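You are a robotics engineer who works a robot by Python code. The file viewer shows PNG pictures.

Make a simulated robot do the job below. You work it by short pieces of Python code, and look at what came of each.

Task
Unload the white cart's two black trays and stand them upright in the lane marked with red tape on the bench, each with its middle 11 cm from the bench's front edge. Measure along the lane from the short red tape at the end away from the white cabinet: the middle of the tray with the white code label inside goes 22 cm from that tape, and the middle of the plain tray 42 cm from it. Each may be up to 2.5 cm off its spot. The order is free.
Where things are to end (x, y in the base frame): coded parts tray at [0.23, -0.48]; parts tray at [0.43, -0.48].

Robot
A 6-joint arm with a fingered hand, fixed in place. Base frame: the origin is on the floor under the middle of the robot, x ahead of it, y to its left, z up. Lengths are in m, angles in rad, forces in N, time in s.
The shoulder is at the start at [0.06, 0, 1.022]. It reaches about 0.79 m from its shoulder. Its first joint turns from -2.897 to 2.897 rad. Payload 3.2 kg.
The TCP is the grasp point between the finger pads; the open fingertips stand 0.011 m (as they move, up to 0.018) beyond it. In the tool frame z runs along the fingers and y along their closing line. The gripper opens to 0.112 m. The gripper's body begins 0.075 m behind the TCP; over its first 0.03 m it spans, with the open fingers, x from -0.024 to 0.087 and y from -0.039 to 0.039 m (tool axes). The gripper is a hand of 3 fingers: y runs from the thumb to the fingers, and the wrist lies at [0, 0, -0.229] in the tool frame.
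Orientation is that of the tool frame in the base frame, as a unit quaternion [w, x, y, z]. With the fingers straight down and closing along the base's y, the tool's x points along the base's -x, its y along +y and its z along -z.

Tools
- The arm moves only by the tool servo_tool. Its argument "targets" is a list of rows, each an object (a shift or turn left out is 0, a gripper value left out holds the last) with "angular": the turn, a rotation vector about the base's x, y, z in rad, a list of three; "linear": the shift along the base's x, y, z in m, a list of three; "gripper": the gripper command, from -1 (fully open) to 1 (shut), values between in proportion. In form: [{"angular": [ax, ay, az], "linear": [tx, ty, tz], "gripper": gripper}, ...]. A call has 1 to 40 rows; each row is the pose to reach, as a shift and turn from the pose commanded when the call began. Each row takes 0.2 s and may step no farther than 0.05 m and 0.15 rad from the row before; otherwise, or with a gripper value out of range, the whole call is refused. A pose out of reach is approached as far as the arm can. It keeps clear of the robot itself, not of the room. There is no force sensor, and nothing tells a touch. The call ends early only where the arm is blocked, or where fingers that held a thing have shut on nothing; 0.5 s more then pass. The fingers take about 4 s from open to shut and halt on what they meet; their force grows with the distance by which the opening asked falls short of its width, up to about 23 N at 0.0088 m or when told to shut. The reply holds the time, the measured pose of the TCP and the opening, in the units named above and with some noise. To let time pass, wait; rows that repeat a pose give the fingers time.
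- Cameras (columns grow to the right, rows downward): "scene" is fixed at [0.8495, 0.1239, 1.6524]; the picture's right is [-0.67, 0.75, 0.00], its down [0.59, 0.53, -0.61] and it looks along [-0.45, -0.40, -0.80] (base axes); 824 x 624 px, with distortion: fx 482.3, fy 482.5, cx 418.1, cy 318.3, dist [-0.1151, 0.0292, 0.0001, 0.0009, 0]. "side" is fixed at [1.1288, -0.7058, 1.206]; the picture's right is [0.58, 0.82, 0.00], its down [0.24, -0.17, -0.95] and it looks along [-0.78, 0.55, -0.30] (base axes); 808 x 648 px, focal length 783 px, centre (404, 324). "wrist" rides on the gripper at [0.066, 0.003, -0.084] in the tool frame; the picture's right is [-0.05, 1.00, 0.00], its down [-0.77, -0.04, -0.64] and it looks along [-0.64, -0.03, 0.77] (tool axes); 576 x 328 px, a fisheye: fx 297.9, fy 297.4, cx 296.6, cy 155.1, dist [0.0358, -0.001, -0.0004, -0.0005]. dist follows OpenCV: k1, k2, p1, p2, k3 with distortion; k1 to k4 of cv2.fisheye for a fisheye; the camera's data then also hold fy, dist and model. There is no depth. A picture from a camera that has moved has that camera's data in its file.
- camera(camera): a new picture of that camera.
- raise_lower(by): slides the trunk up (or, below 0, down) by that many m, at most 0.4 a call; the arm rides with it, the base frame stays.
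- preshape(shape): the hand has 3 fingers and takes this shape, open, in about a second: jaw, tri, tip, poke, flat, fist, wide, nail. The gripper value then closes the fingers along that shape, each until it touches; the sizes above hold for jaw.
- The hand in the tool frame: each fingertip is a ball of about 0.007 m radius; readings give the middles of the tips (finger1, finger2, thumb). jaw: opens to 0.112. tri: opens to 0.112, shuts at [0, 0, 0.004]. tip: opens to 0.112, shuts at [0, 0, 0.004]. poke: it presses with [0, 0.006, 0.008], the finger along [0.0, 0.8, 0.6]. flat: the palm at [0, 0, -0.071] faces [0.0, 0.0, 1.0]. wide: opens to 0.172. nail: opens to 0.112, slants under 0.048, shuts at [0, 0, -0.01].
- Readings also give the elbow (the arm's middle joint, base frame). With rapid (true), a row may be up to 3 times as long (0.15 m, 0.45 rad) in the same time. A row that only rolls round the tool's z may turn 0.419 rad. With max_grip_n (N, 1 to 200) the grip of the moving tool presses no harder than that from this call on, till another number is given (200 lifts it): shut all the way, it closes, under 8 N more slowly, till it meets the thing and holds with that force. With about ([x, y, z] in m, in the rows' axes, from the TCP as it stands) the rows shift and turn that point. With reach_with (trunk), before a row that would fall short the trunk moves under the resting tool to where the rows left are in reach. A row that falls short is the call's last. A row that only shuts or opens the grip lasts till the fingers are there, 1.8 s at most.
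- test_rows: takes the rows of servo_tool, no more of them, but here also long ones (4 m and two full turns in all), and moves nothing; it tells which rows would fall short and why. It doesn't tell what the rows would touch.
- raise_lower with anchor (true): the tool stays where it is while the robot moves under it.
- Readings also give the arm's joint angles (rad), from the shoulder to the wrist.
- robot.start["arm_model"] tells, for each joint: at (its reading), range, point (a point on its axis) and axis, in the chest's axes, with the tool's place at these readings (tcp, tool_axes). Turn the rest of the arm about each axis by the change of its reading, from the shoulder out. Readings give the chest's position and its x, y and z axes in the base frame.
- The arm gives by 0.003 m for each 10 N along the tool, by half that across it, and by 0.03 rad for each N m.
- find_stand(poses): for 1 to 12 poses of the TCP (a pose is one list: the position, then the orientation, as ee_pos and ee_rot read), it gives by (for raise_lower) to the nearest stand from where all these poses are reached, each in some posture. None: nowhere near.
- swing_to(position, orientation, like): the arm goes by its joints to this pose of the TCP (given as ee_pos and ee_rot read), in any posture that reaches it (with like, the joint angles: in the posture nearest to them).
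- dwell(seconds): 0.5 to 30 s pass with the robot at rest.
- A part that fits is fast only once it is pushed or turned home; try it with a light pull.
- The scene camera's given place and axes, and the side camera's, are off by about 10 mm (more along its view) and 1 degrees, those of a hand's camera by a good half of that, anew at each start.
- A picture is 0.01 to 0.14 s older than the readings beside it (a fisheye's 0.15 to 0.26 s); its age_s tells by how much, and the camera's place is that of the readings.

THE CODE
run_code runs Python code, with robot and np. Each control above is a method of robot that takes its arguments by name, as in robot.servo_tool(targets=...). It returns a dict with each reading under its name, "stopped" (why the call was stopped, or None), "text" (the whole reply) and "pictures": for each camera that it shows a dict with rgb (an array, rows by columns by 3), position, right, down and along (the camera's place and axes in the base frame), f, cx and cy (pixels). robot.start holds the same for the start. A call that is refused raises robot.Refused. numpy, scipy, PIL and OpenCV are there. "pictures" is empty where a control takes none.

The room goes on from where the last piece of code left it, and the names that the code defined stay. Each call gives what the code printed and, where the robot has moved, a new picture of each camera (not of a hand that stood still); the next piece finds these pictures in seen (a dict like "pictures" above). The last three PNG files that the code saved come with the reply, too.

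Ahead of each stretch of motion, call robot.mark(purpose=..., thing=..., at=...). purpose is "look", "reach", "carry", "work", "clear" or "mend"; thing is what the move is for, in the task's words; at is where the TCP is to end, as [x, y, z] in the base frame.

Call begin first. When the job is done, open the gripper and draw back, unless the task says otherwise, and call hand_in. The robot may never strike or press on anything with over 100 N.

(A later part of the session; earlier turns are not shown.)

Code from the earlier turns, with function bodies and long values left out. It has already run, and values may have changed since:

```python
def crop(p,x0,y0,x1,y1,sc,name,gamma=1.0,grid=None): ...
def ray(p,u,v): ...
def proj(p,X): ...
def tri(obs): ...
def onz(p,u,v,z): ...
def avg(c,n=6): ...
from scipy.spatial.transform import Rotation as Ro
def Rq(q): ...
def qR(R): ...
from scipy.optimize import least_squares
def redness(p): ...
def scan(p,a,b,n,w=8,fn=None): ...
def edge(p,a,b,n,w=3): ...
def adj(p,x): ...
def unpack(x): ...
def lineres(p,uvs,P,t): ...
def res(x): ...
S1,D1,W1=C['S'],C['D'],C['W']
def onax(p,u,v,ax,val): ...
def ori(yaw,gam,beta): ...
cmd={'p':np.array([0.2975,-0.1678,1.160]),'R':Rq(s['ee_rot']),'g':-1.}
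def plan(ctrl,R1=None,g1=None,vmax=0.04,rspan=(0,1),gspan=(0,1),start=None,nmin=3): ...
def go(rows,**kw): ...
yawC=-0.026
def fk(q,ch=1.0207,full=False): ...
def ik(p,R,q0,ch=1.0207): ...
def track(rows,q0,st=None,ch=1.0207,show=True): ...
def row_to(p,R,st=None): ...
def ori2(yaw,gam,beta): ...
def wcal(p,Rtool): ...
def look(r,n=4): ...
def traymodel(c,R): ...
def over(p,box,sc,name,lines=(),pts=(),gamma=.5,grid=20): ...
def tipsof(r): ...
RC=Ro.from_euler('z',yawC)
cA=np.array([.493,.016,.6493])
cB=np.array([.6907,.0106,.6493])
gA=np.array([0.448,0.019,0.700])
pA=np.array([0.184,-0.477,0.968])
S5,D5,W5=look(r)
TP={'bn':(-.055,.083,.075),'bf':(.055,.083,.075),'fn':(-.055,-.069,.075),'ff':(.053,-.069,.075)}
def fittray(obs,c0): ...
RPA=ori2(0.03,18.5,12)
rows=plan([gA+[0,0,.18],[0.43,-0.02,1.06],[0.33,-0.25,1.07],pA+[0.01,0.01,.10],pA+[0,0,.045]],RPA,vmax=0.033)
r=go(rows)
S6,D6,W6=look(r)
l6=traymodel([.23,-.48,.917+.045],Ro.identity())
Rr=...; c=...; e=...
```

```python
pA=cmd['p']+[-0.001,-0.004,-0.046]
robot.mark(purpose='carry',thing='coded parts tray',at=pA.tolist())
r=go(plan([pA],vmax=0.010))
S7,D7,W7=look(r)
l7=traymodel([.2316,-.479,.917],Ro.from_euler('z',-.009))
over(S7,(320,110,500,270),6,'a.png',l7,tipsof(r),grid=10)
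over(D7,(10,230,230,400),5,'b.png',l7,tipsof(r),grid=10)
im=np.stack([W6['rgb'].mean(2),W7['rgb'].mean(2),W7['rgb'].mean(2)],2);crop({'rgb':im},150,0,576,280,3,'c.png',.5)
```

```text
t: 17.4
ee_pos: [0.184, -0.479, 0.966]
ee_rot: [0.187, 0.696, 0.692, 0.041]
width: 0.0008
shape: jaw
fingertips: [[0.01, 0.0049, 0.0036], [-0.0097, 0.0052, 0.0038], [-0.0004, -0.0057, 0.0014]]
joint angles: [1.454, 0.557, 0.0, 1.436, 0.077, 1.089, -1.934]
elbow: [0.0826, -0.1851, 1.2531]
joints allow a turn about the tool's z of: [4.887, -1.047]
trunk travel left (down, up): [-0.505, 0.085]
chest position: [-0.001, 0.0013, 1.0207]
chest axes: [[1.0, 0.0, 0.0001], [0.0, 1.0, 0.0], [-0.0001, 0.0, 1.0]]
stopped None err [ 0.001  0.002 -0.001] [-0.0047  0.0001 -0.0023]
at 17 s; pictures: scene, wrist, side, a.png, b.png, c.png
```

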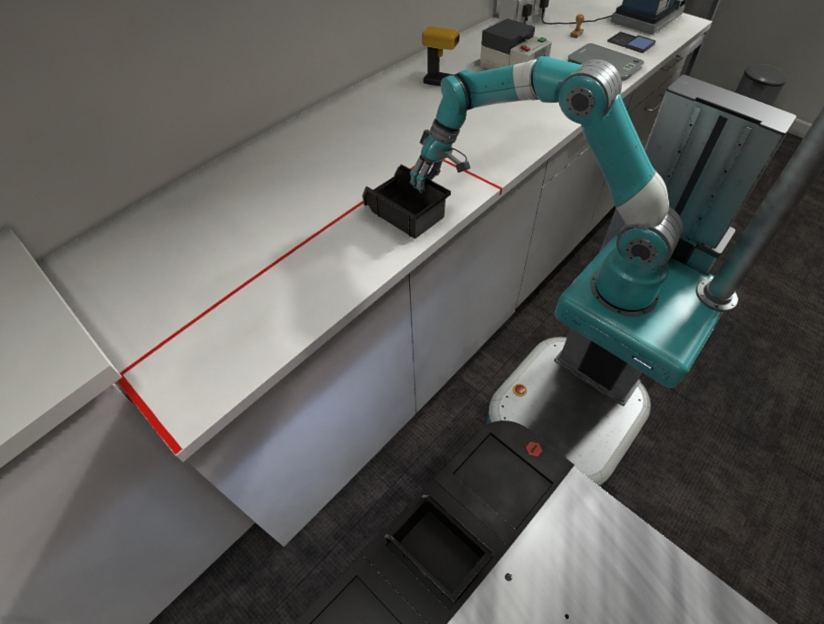

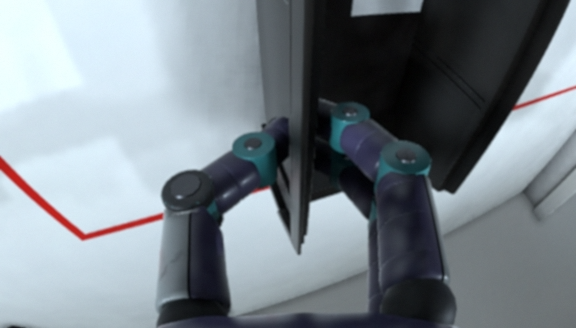

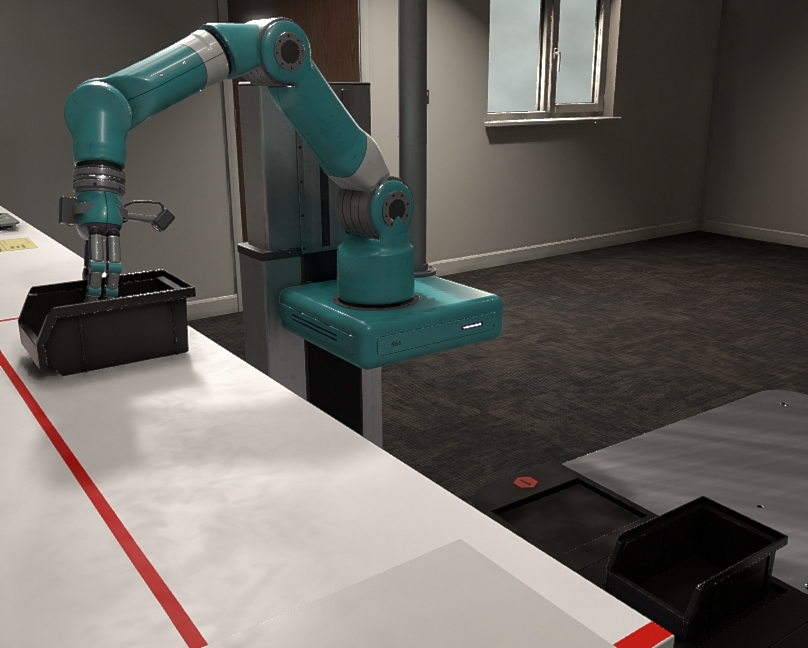

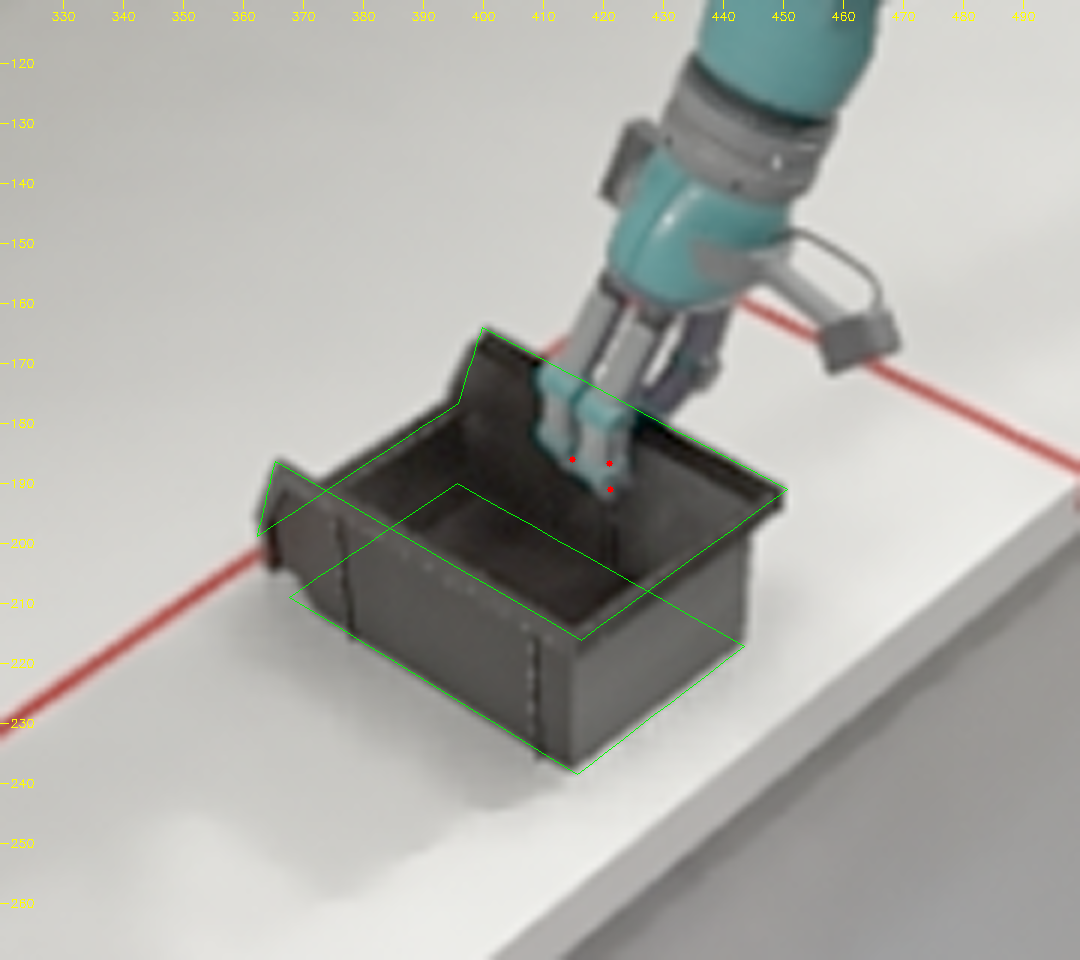

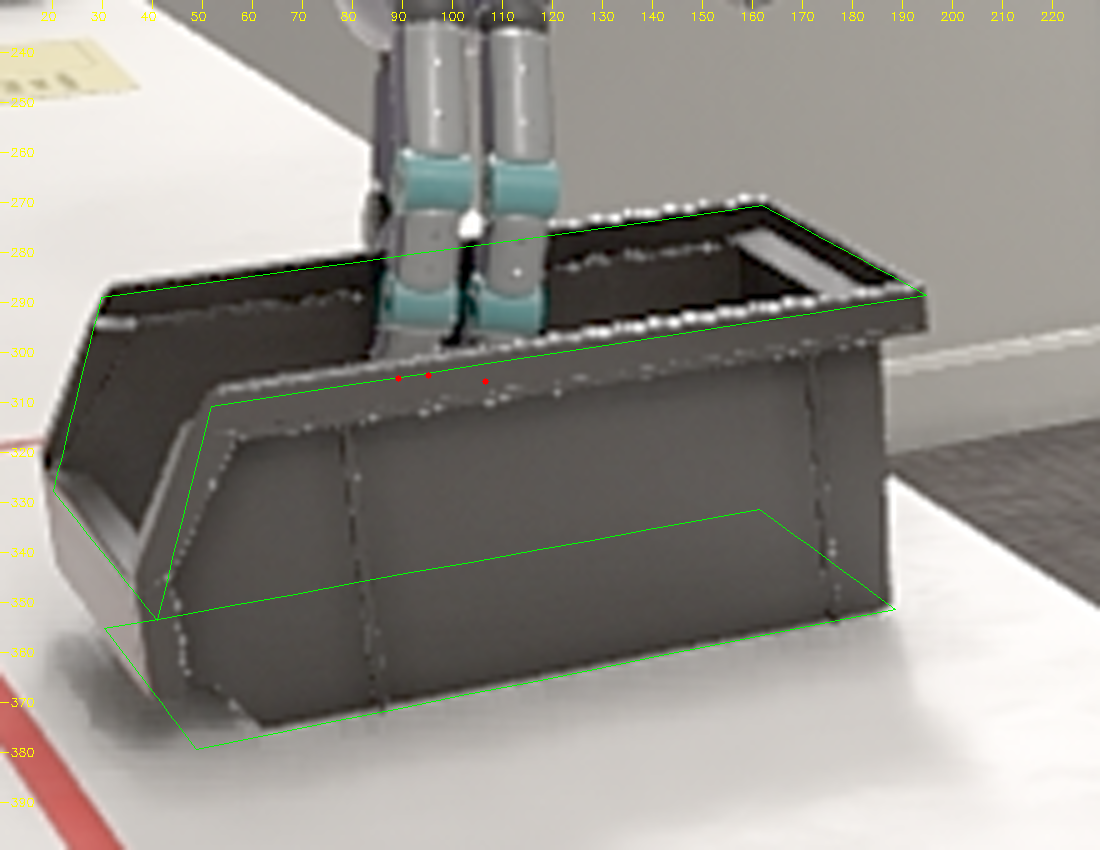

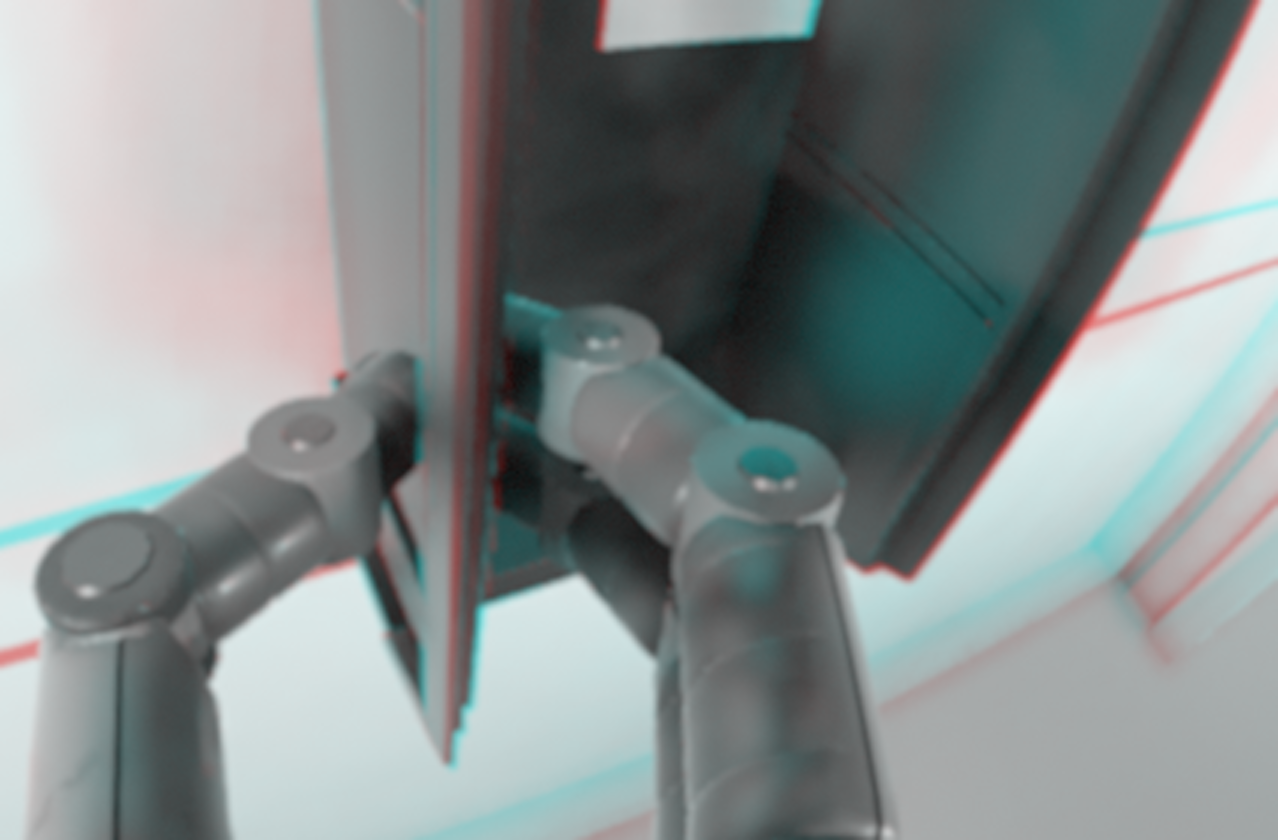

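```python
clA=pA+[-0.002,0.006,0.06]
robot.mark(purpose='clear',thing='coded parts tray',at=clA.tolist())
rows=[{'gripper':0.2}]+[dict(x,gripper=0.2) for x in plan([clA],vmax=0.02)]
r=go(rows)
gB=np.array([0.645,0.0136,0.700]);RGB=ori2(yawC,16,12);preB=gB+[-0.003,0,0.06]
rows=plan([clA+[0.02,0.05,0.035],[0.42,-0.22,1.04],[0.60,-0.02,0.93],preB+[0,0,.07],preB],RGB,0.25,vmax=0.043)
t=robot.test_rows(targets=rows)['text'];print(len(rows),t)
if r['stopped'] is None and r['width']>0.035 and t.startswith('every'):
    robot.mark(purpose='reach',thing='plain parts tray',at=gB.tolist())
    r=go(rows)
    S8,D8,W8=look(r)
    lB=traymodel(cB,RC)
    over(W8,(100,0,500,328),3,'a.png',lB,tipsof(r))
    over(D8,(590,420,808,648),5,'b.png',lB,tipsof(r))
    over(D8,(10,230,230,400),5,'c.png',l7,(),grid=10)
```

```text
t: 19.9
ee_pos: [0.1817, -0.4759, 1.0265]
ee_rot: [0.188, 0.695, 0.693, 0.041]
width: 0.0435
shape: jaw
fingertips: [[0.0102, 0.0288, 0.005], [-0.0097, 0.0292, 0.0049], [-0.0003, -0.0305, 0.0031]]
joint angles: [1.459, 0.487, 0.0, 1.321, -0.031, 1.302, -1.934]
elbow: [0.0764, -0.1668, 1.2661]
joints allow a turn about the tool's z of: [4.887, -1.047]
trunk travel left (down, up): [-0.505, 0.085]
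chest position: [-0.001, 0.0012, 1.0207]
chest axes: [[1.0, 0.0, 0.0001], [0.0, 1.0, 0.0001], [-0.0001, -0.0001, 1.0]]
stopped None err [ 0.0007 -0.0009 -0.0005] [-0.0065 -0.001   0.0004]
24 every row is in reach
fingertips at the last pose, as now bent (base frame): [[0.672, 0.022, 0.761], [0.67, 0.002, 0.765], [0.614, 0.013, 0.748]]
t: 25.1
ee_pos: [0.6426, 0.0146, 0.7592]
ee_rot: [0.171, 0.713, 0.679, 0.021]
width: 0.0418
shape: jaw
fingertips: [[0.0094, 0.0276, 0.005], [-0.0104, 0.0287, 0.0053], [0.0002, -0.0295, 0.0037]]
joint angles: [-0.12, 1.222, 0.0, 0.937, -0.593, 0.897, 0.166]
elbow: [0.347, 0.0351, 1.088]
joints allow a turn about the tool's z of: [2.793, -3.142]
trunk travel left (down, up): [-0.505, 0.085]
chest position: [-0.0008, 0.0014, 1.0207]
chest axes: [[1.0, 0.0, -0.0001], [0.0, 1.0, -0.0001], [0.0001, 0.0001, 1.0]]
stopped None err [ 0.0006  0.001  -0.0008] [-0.0024  0.0032  0.006 ]
at 25 s; pictures: scene, wrist, side, a.png, b.png, c.png
```

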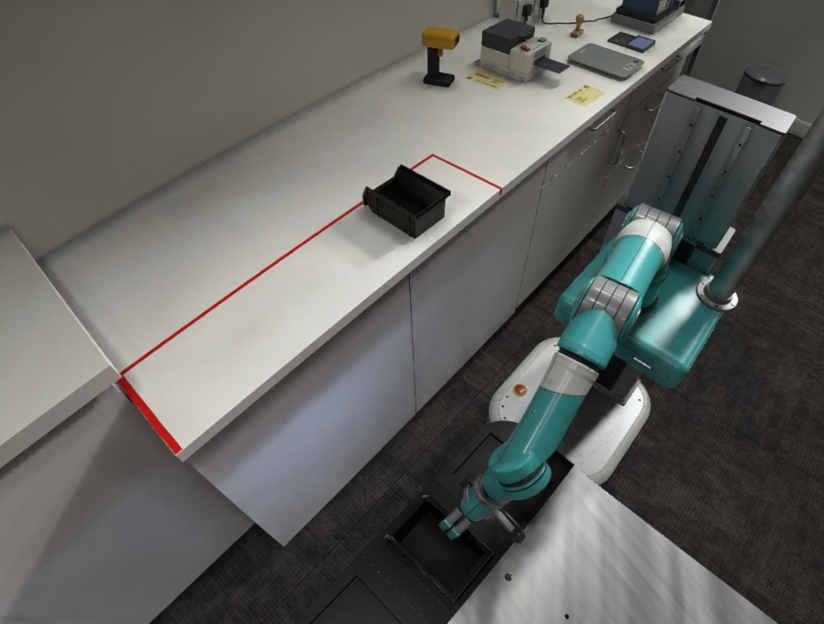

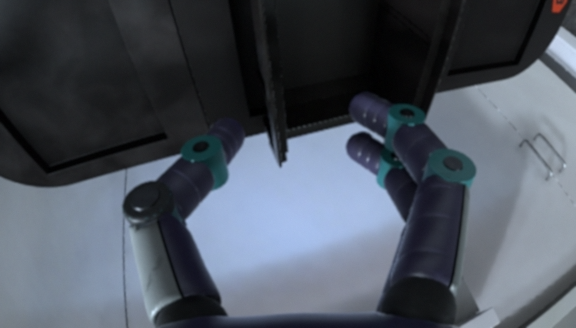

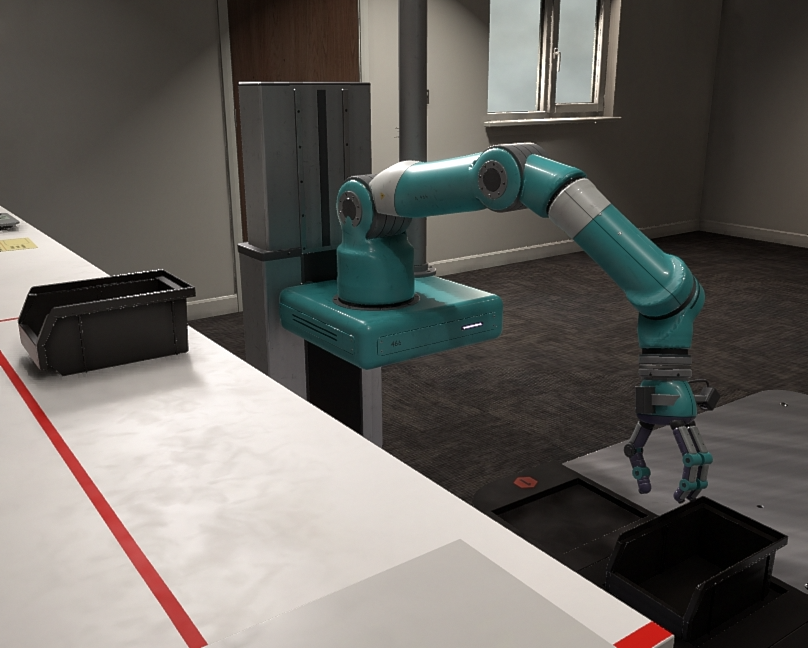

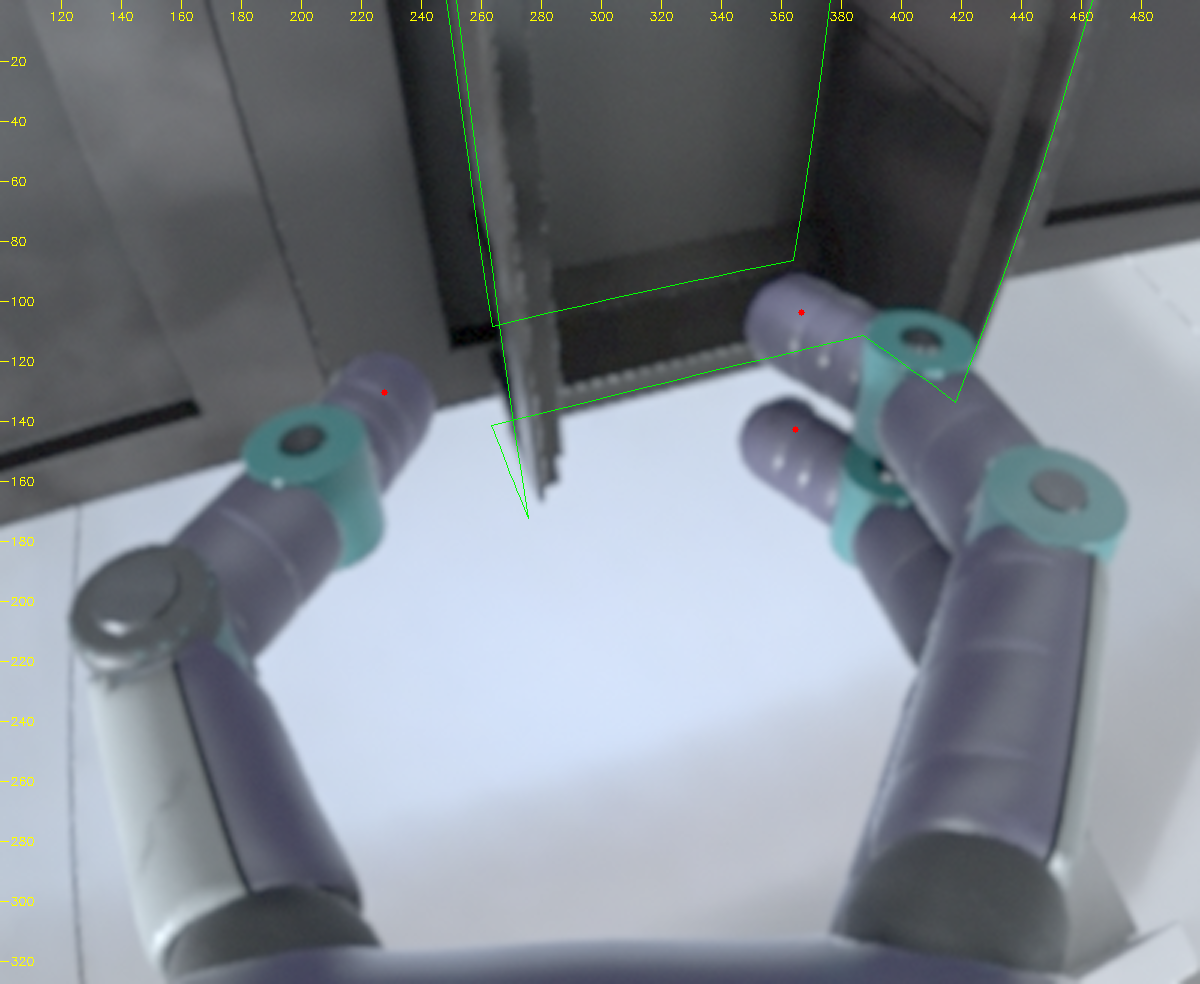

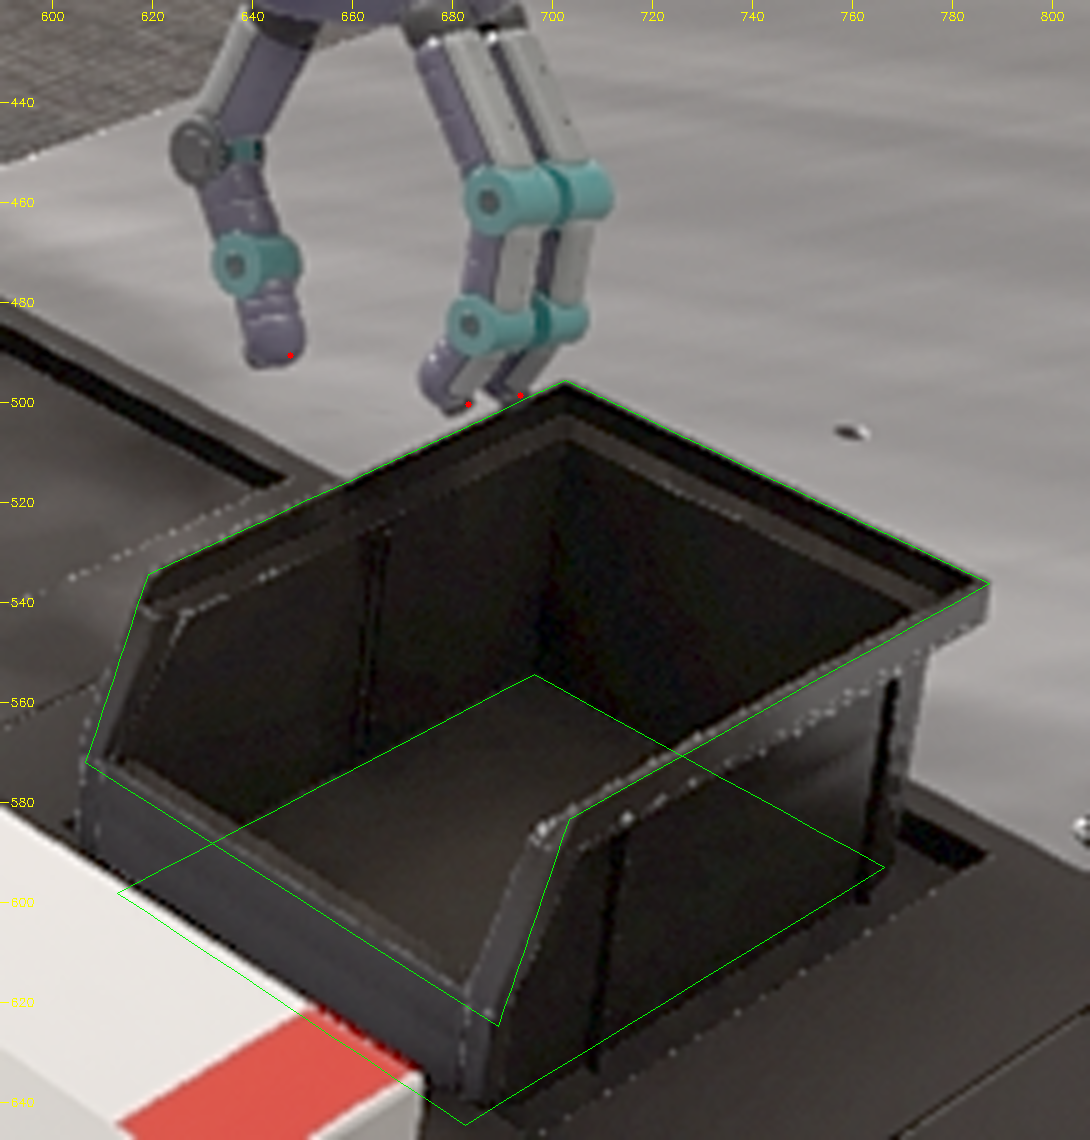

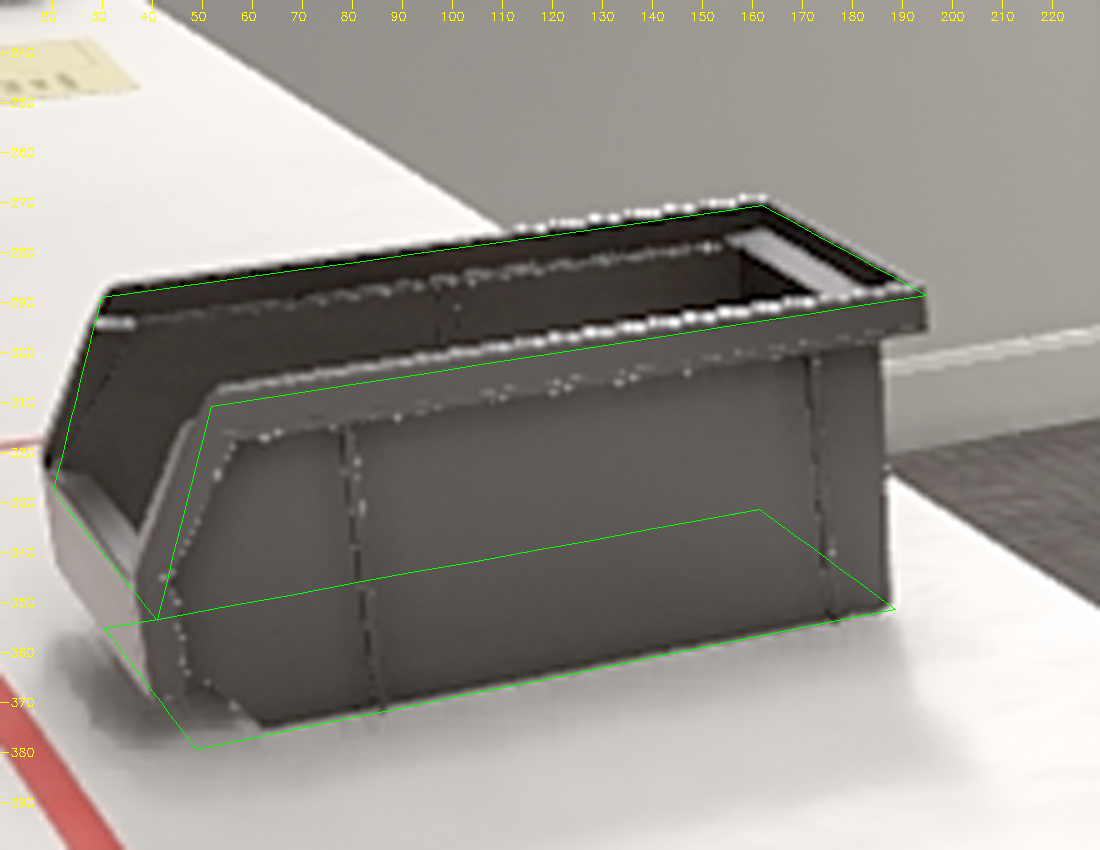

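```python
print([onz(W8,u,v,.716) for u,v in((277,20),(284,100),(287,150))])
gB=np.array([0.646,0.0155,0.700])
robot.mark(purpose='reach',thing='plain parts tray',at=gB.tolist())
rows=plan([gB+[-0.002,0,.03],gB],vmax=0.016);rows.append(dict(rows[-1],gripper=1.0))
r=go(rows)
S9,D9,W9=look(r)
over(W9,(100,0,500,328),3,'a.png',(),tipsof(r))
over(D9,(590,420,808,648),5,'b.png',lB,tipsof(r))
```

```text
[array([0.6476, 0.0427, 0.716 ]), array([ 0.6467, -0.0051,  0.716 ]), array([ 0.6449, -0.0479,  0.716 ])]
t: 28.4
ee_pos: [0.646, 0.0153, 0.6992]
ee_rot: [0.17, 0.716, 0.677, 0.022]
width: 0.0
shape: jaw
fingertips: [[0.0098, 0.0049, 0.0038], [-0.01, 0.0058, 0.0054], [0.0006, -0.0045, 0.0031]]
joint angles: [-0.122, 1.403, 0.0, 0.785, -0.599, 0.867, 0.199]
elbow: [0.3574, 0.0376, 1.0392]
joints allow a turn about the tool's z of: [2.793, -3.142]
trunk travel left (down, up): [-0.505, 0.085]
chest position: [-0.0008, 0.0014, 1.0207]
chest axes: [[1.0, 0.0, -0.0001], [0.0, 1.0, -0.0001], [0.0001, 0.0001, 1.0]]
stopped None err [ 0.     -0.0002 -0.0008] [ 0.0015  0.0026 -0.0005]
at 28 s; pictures: scene, wrist, side, a.png, b.png
```

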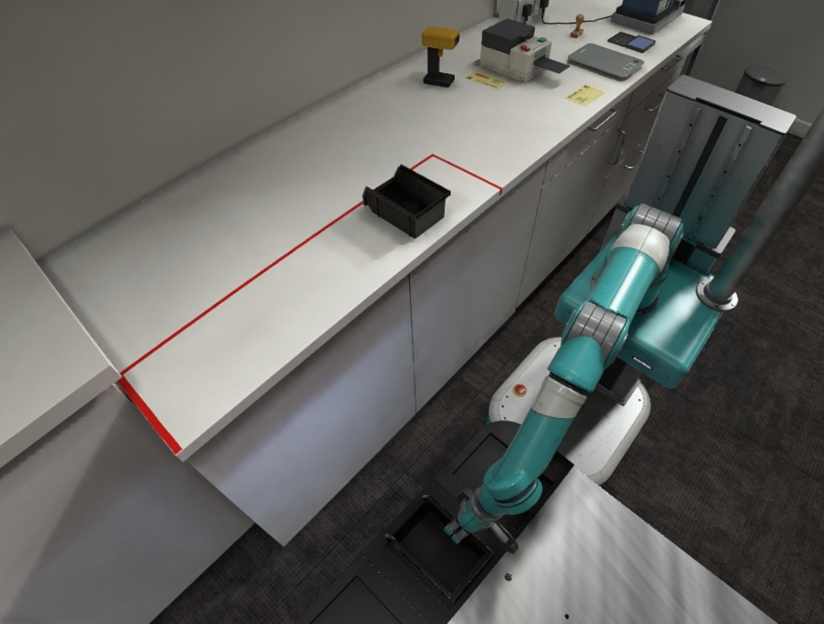

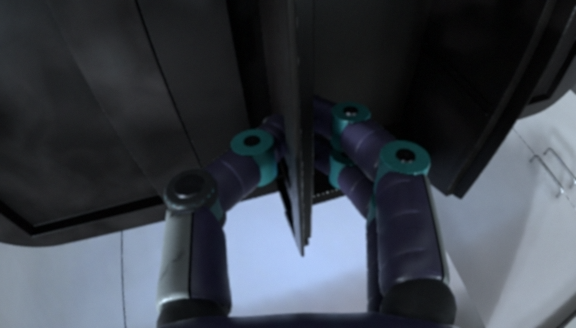

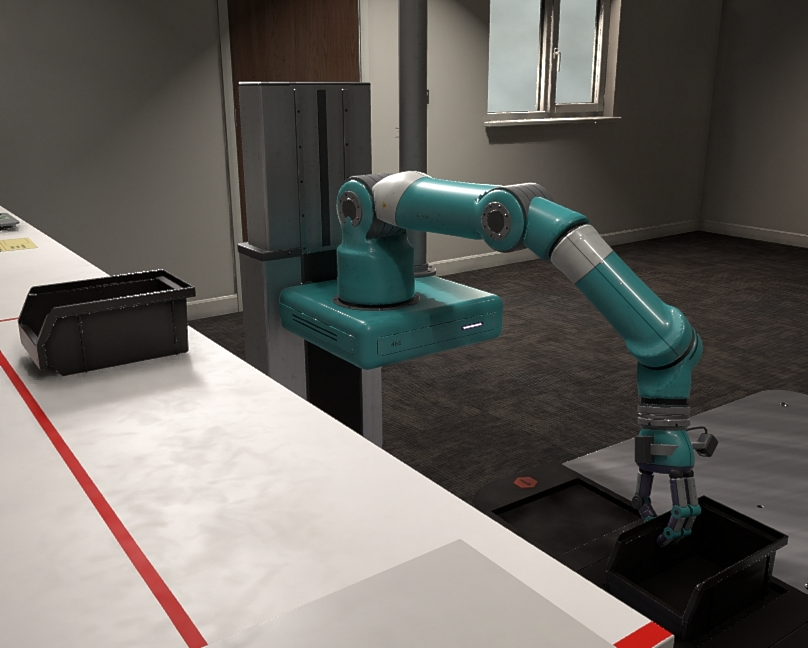

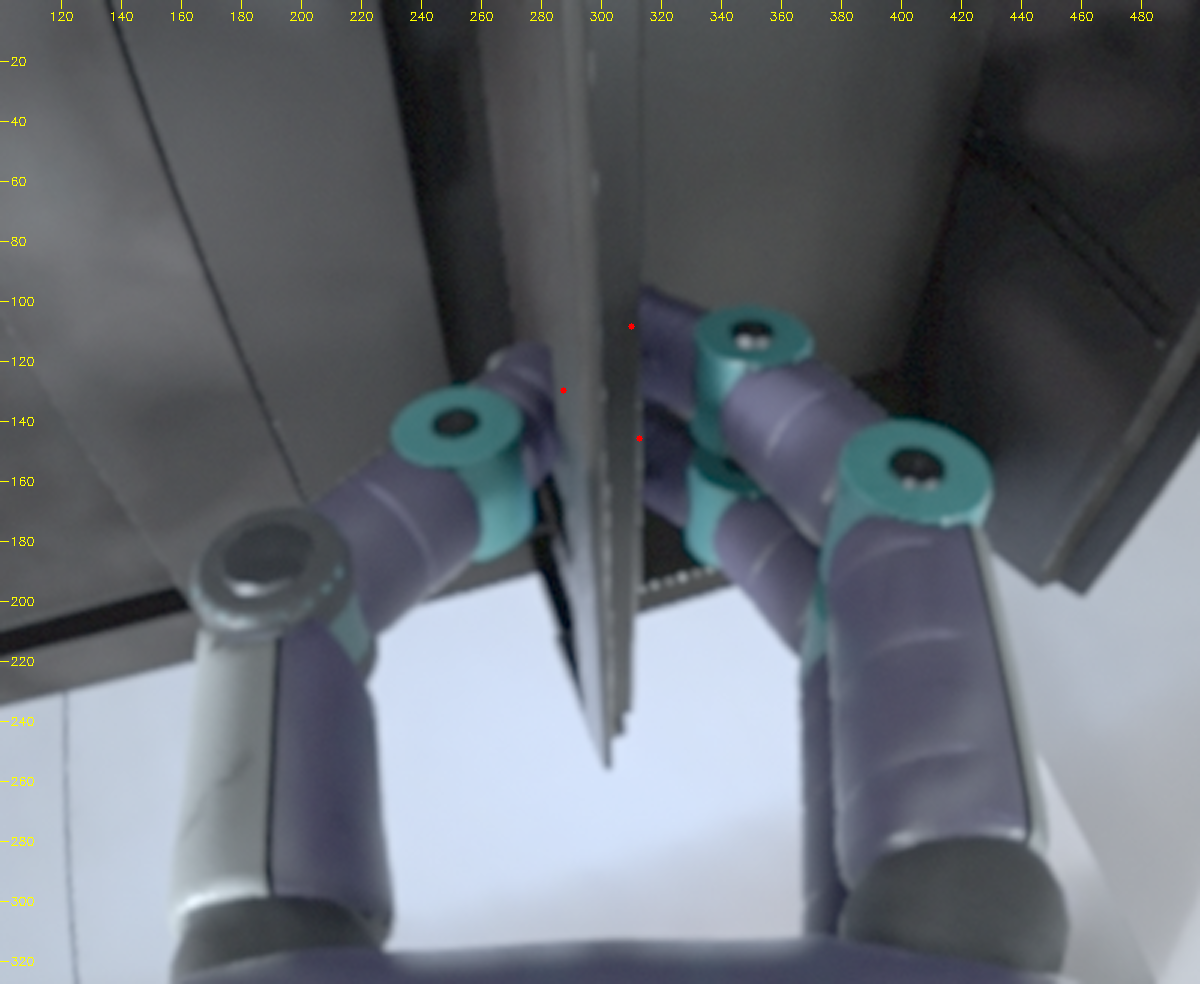

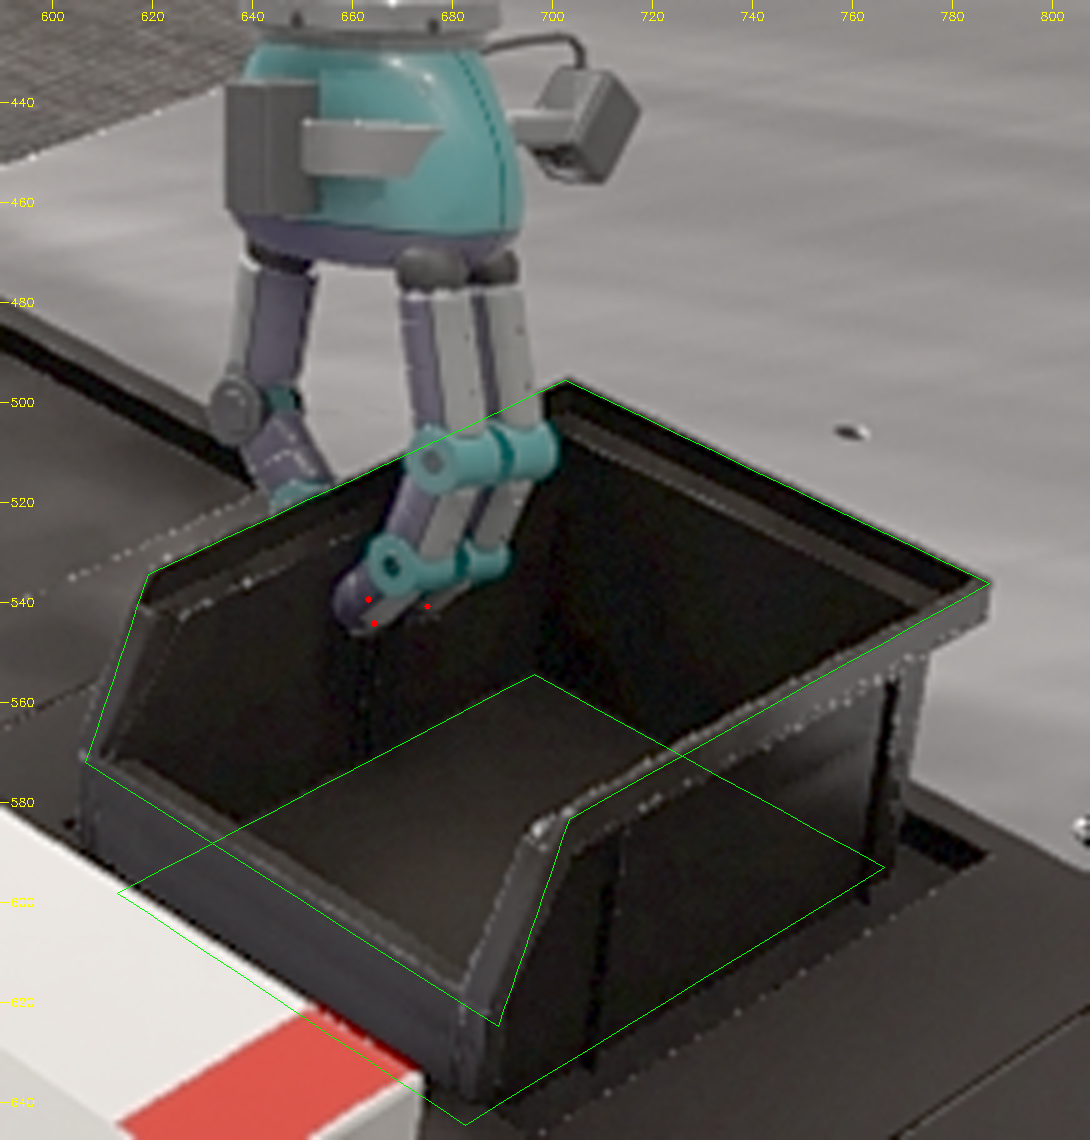

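```python
pB=np.array([0.383,-0.479,0.968])
robot.mark(purpose='carry',thing='plain parts tray',at=pB.tolist())
r=go(plan([gB+[0,0,.06]],vmax=0.015))
S10,D10,W10=look(r)
l10=traymodel(cB+[0,0,.06],RC)
over(D10,(590,400,808,628),5,'b.png',l10,tipsof(r),grid=10)
im=np.stack([W6['rgb'].mean(2),W10['rgb'].mean(2),W10['rgb'].mean(2)],2);crop({'rgb':im},150,0,576,280,3,'c.png',.5)
```

```text
t: 29.9
ee_pos: [0.6462, 0.0142, 0.76]
ee_rot: [0.17, 0.717, 0.676, 0.022]
width: 0.0
shape: jaw
fingertips: [[0.0097, 0.0067, 0.0044], [-0.01, 0.0058, 0.0054], [0.0, -0.0053, 0.001]]
joint angles: [-0.12, 1.244, 0.0, 0.883, -0.595, 0.934, 0.148]
elbow: [0.3488, 0.0389, 1.0823]
joints allow a turn about the tool's z of: [2.793, -3.142]
trunk travel left (down, up): [-0.505, 0.085]
chest position: [-0.0008, 0.0014, 1.0207]
chest axes: [[1.0, 0.0, -0.0001], [0.0, 1.0, -0.0001], [0.0001, 0.0001, 1.0]]
stopped None err [ 0.0002 -0.0013  0.    ] [ 0.0019  0.0023 -0.0033]
at 30 s; pictures: scene, wrist, side, b.png, c.png
```

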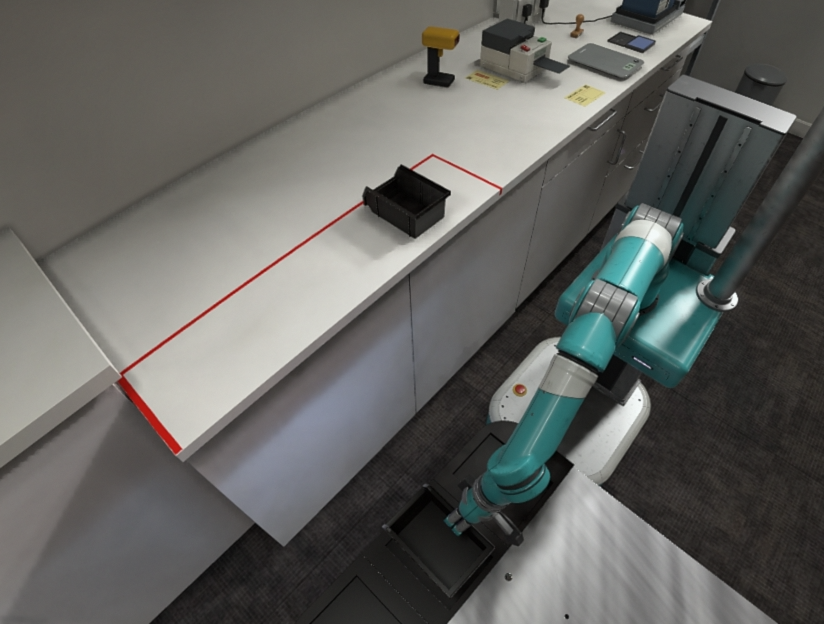

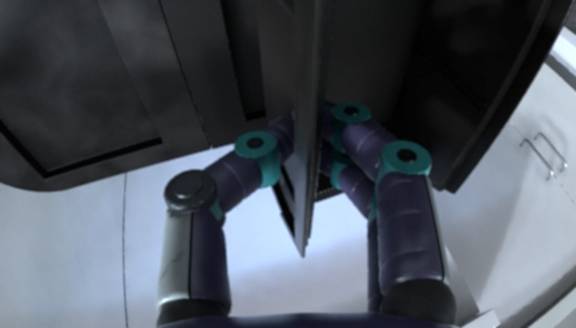

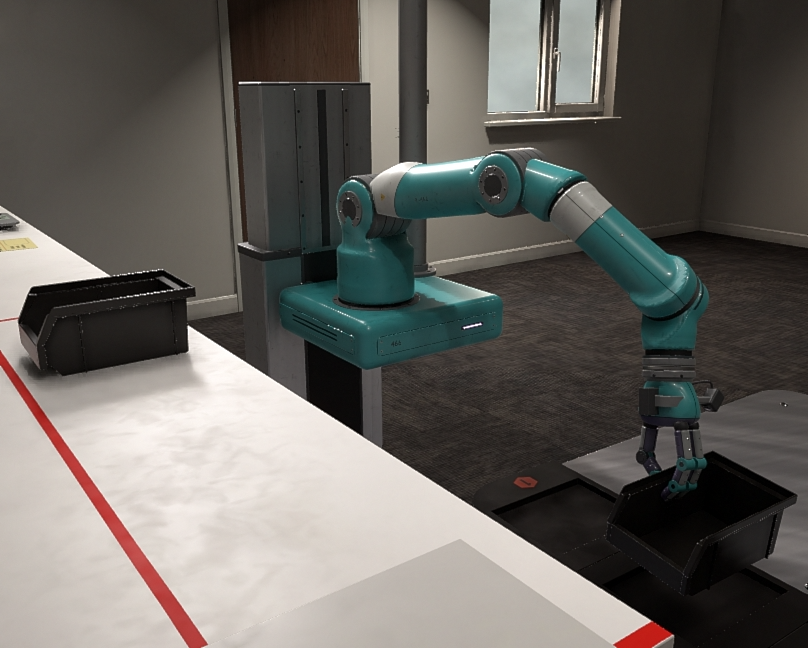

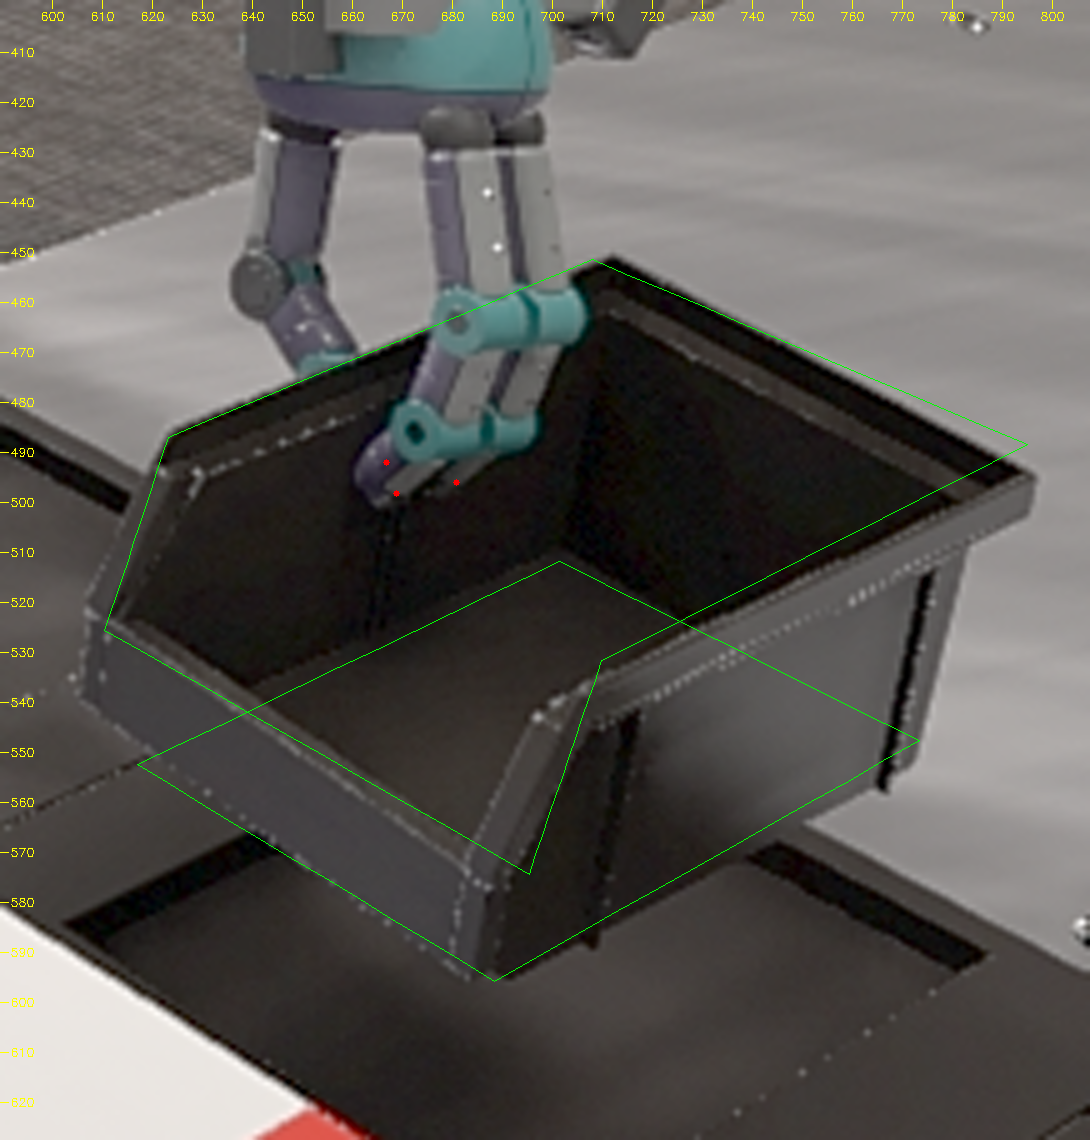

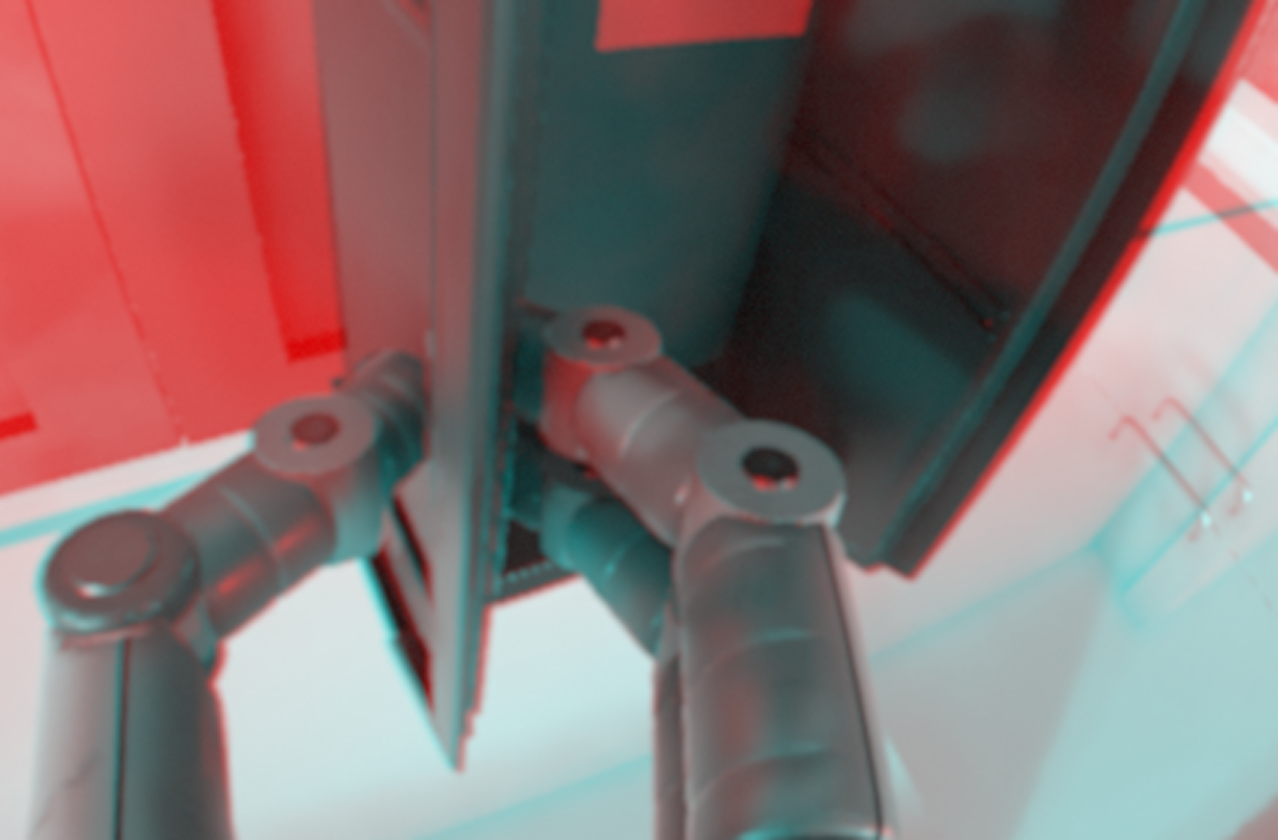

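```python
RPB=ori2(0.033,20.5,12);pB=np.array([0.382,-0.480,0.968])
rows=plan([gB+[-0.005,0,.18],[0.60,-0.02,1.04],[0.50,-0.25,1.06],pB+[0.012,0.02,.085],pB+[0,0,.035]],RPB,vmax=0.033)
t=robot.test_rows(targets=rows)['text'];print(len(rows),t)
print(np.array([cmd['p']+x['linear'] for x in rows])[::2])
if t.startswith('every'):
    robot.mark(purpose='carry',thing='plain parts tray',at=pB.tolist())
    r=go(rows)
    S11,D11,W11=look(r)
    l11=traymodel([.4316,-.479,.919+.035],Ro.identity())
    over(S11,(250,160,430,320),6,'a.png',l11,tipsof(r),grid=10)
    over(D11,(60,270,300,440),5,'b.png',l11,tipsof(r),grid=10)
```

```text
30 every row is in reach
fingertips at the last pose, as now bent (base frame): [[0.389, -0.471, 0.999], [0.389, -0.491, 1.002], [0.378, -0.481, 0.999]]
[[ 0.6459  0.0155  0.7633]
 [ 0.6444  0.0151  0.7892]
 [ 0.6402  0.0126  0.8363]
 [ 0.6311  0.0042  0.8956]
 [ 0.6157 -0.0148  0.9547]
 [ 0.5936 -0.0495  1.0033]
 [ 0.5676 -0.0994  1.0332]
 [ 0.5408 -0.1557  1.0475]
 [ 0.5139 -0.2136  1.0532]
 [ 0.4866 -0.2716  1.055 ]
 [ 0.4588 -0.3293  1.0547]
 [ 0.431  -0.3855  1.0503]
 [ 0.4066 -0.4338  1.0396]
 [ 0.3896 -0.4664  1.0218]
 [ 0.3826 -0.4789  1.0055]]
t: 36.5
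ee_pos: [0.3814, -0.4802, 1.0034]
ee_rot: [0.197, 0.694, 0.691, 0.057]
width: 0.0
shape: jaw
fingertips: [[0.0097, 0.0067, 0.0044], [-0.0094, 0.0054, 0.0044], [-0.001, -0.0053, 0.0027]]
joint angles: [1.065, 0.791, 0.0, 0.88, -0.136, 1.326, -1.499]
elbow: [0.1731, -0.2035, 1.2062]
joints allow a turn about the tool's z of: [4.363, -1.396]
trunk travel left (down, up): [-0.505, 0.085]
chest position: [-0.0008, 0.0012, 1.0207]
chest axes: [[1.0, 0.0, -0.0001], [0.0, 1.0, 0.0001], [0.0001, -0.0001, 1.0]]
stopped None err [-0.0006 -0.0002  0.0004] [ 0.0018 -0.0016  0.0012]
at 36 s; pictures: scene, wrist, side, a.png, b.png
```

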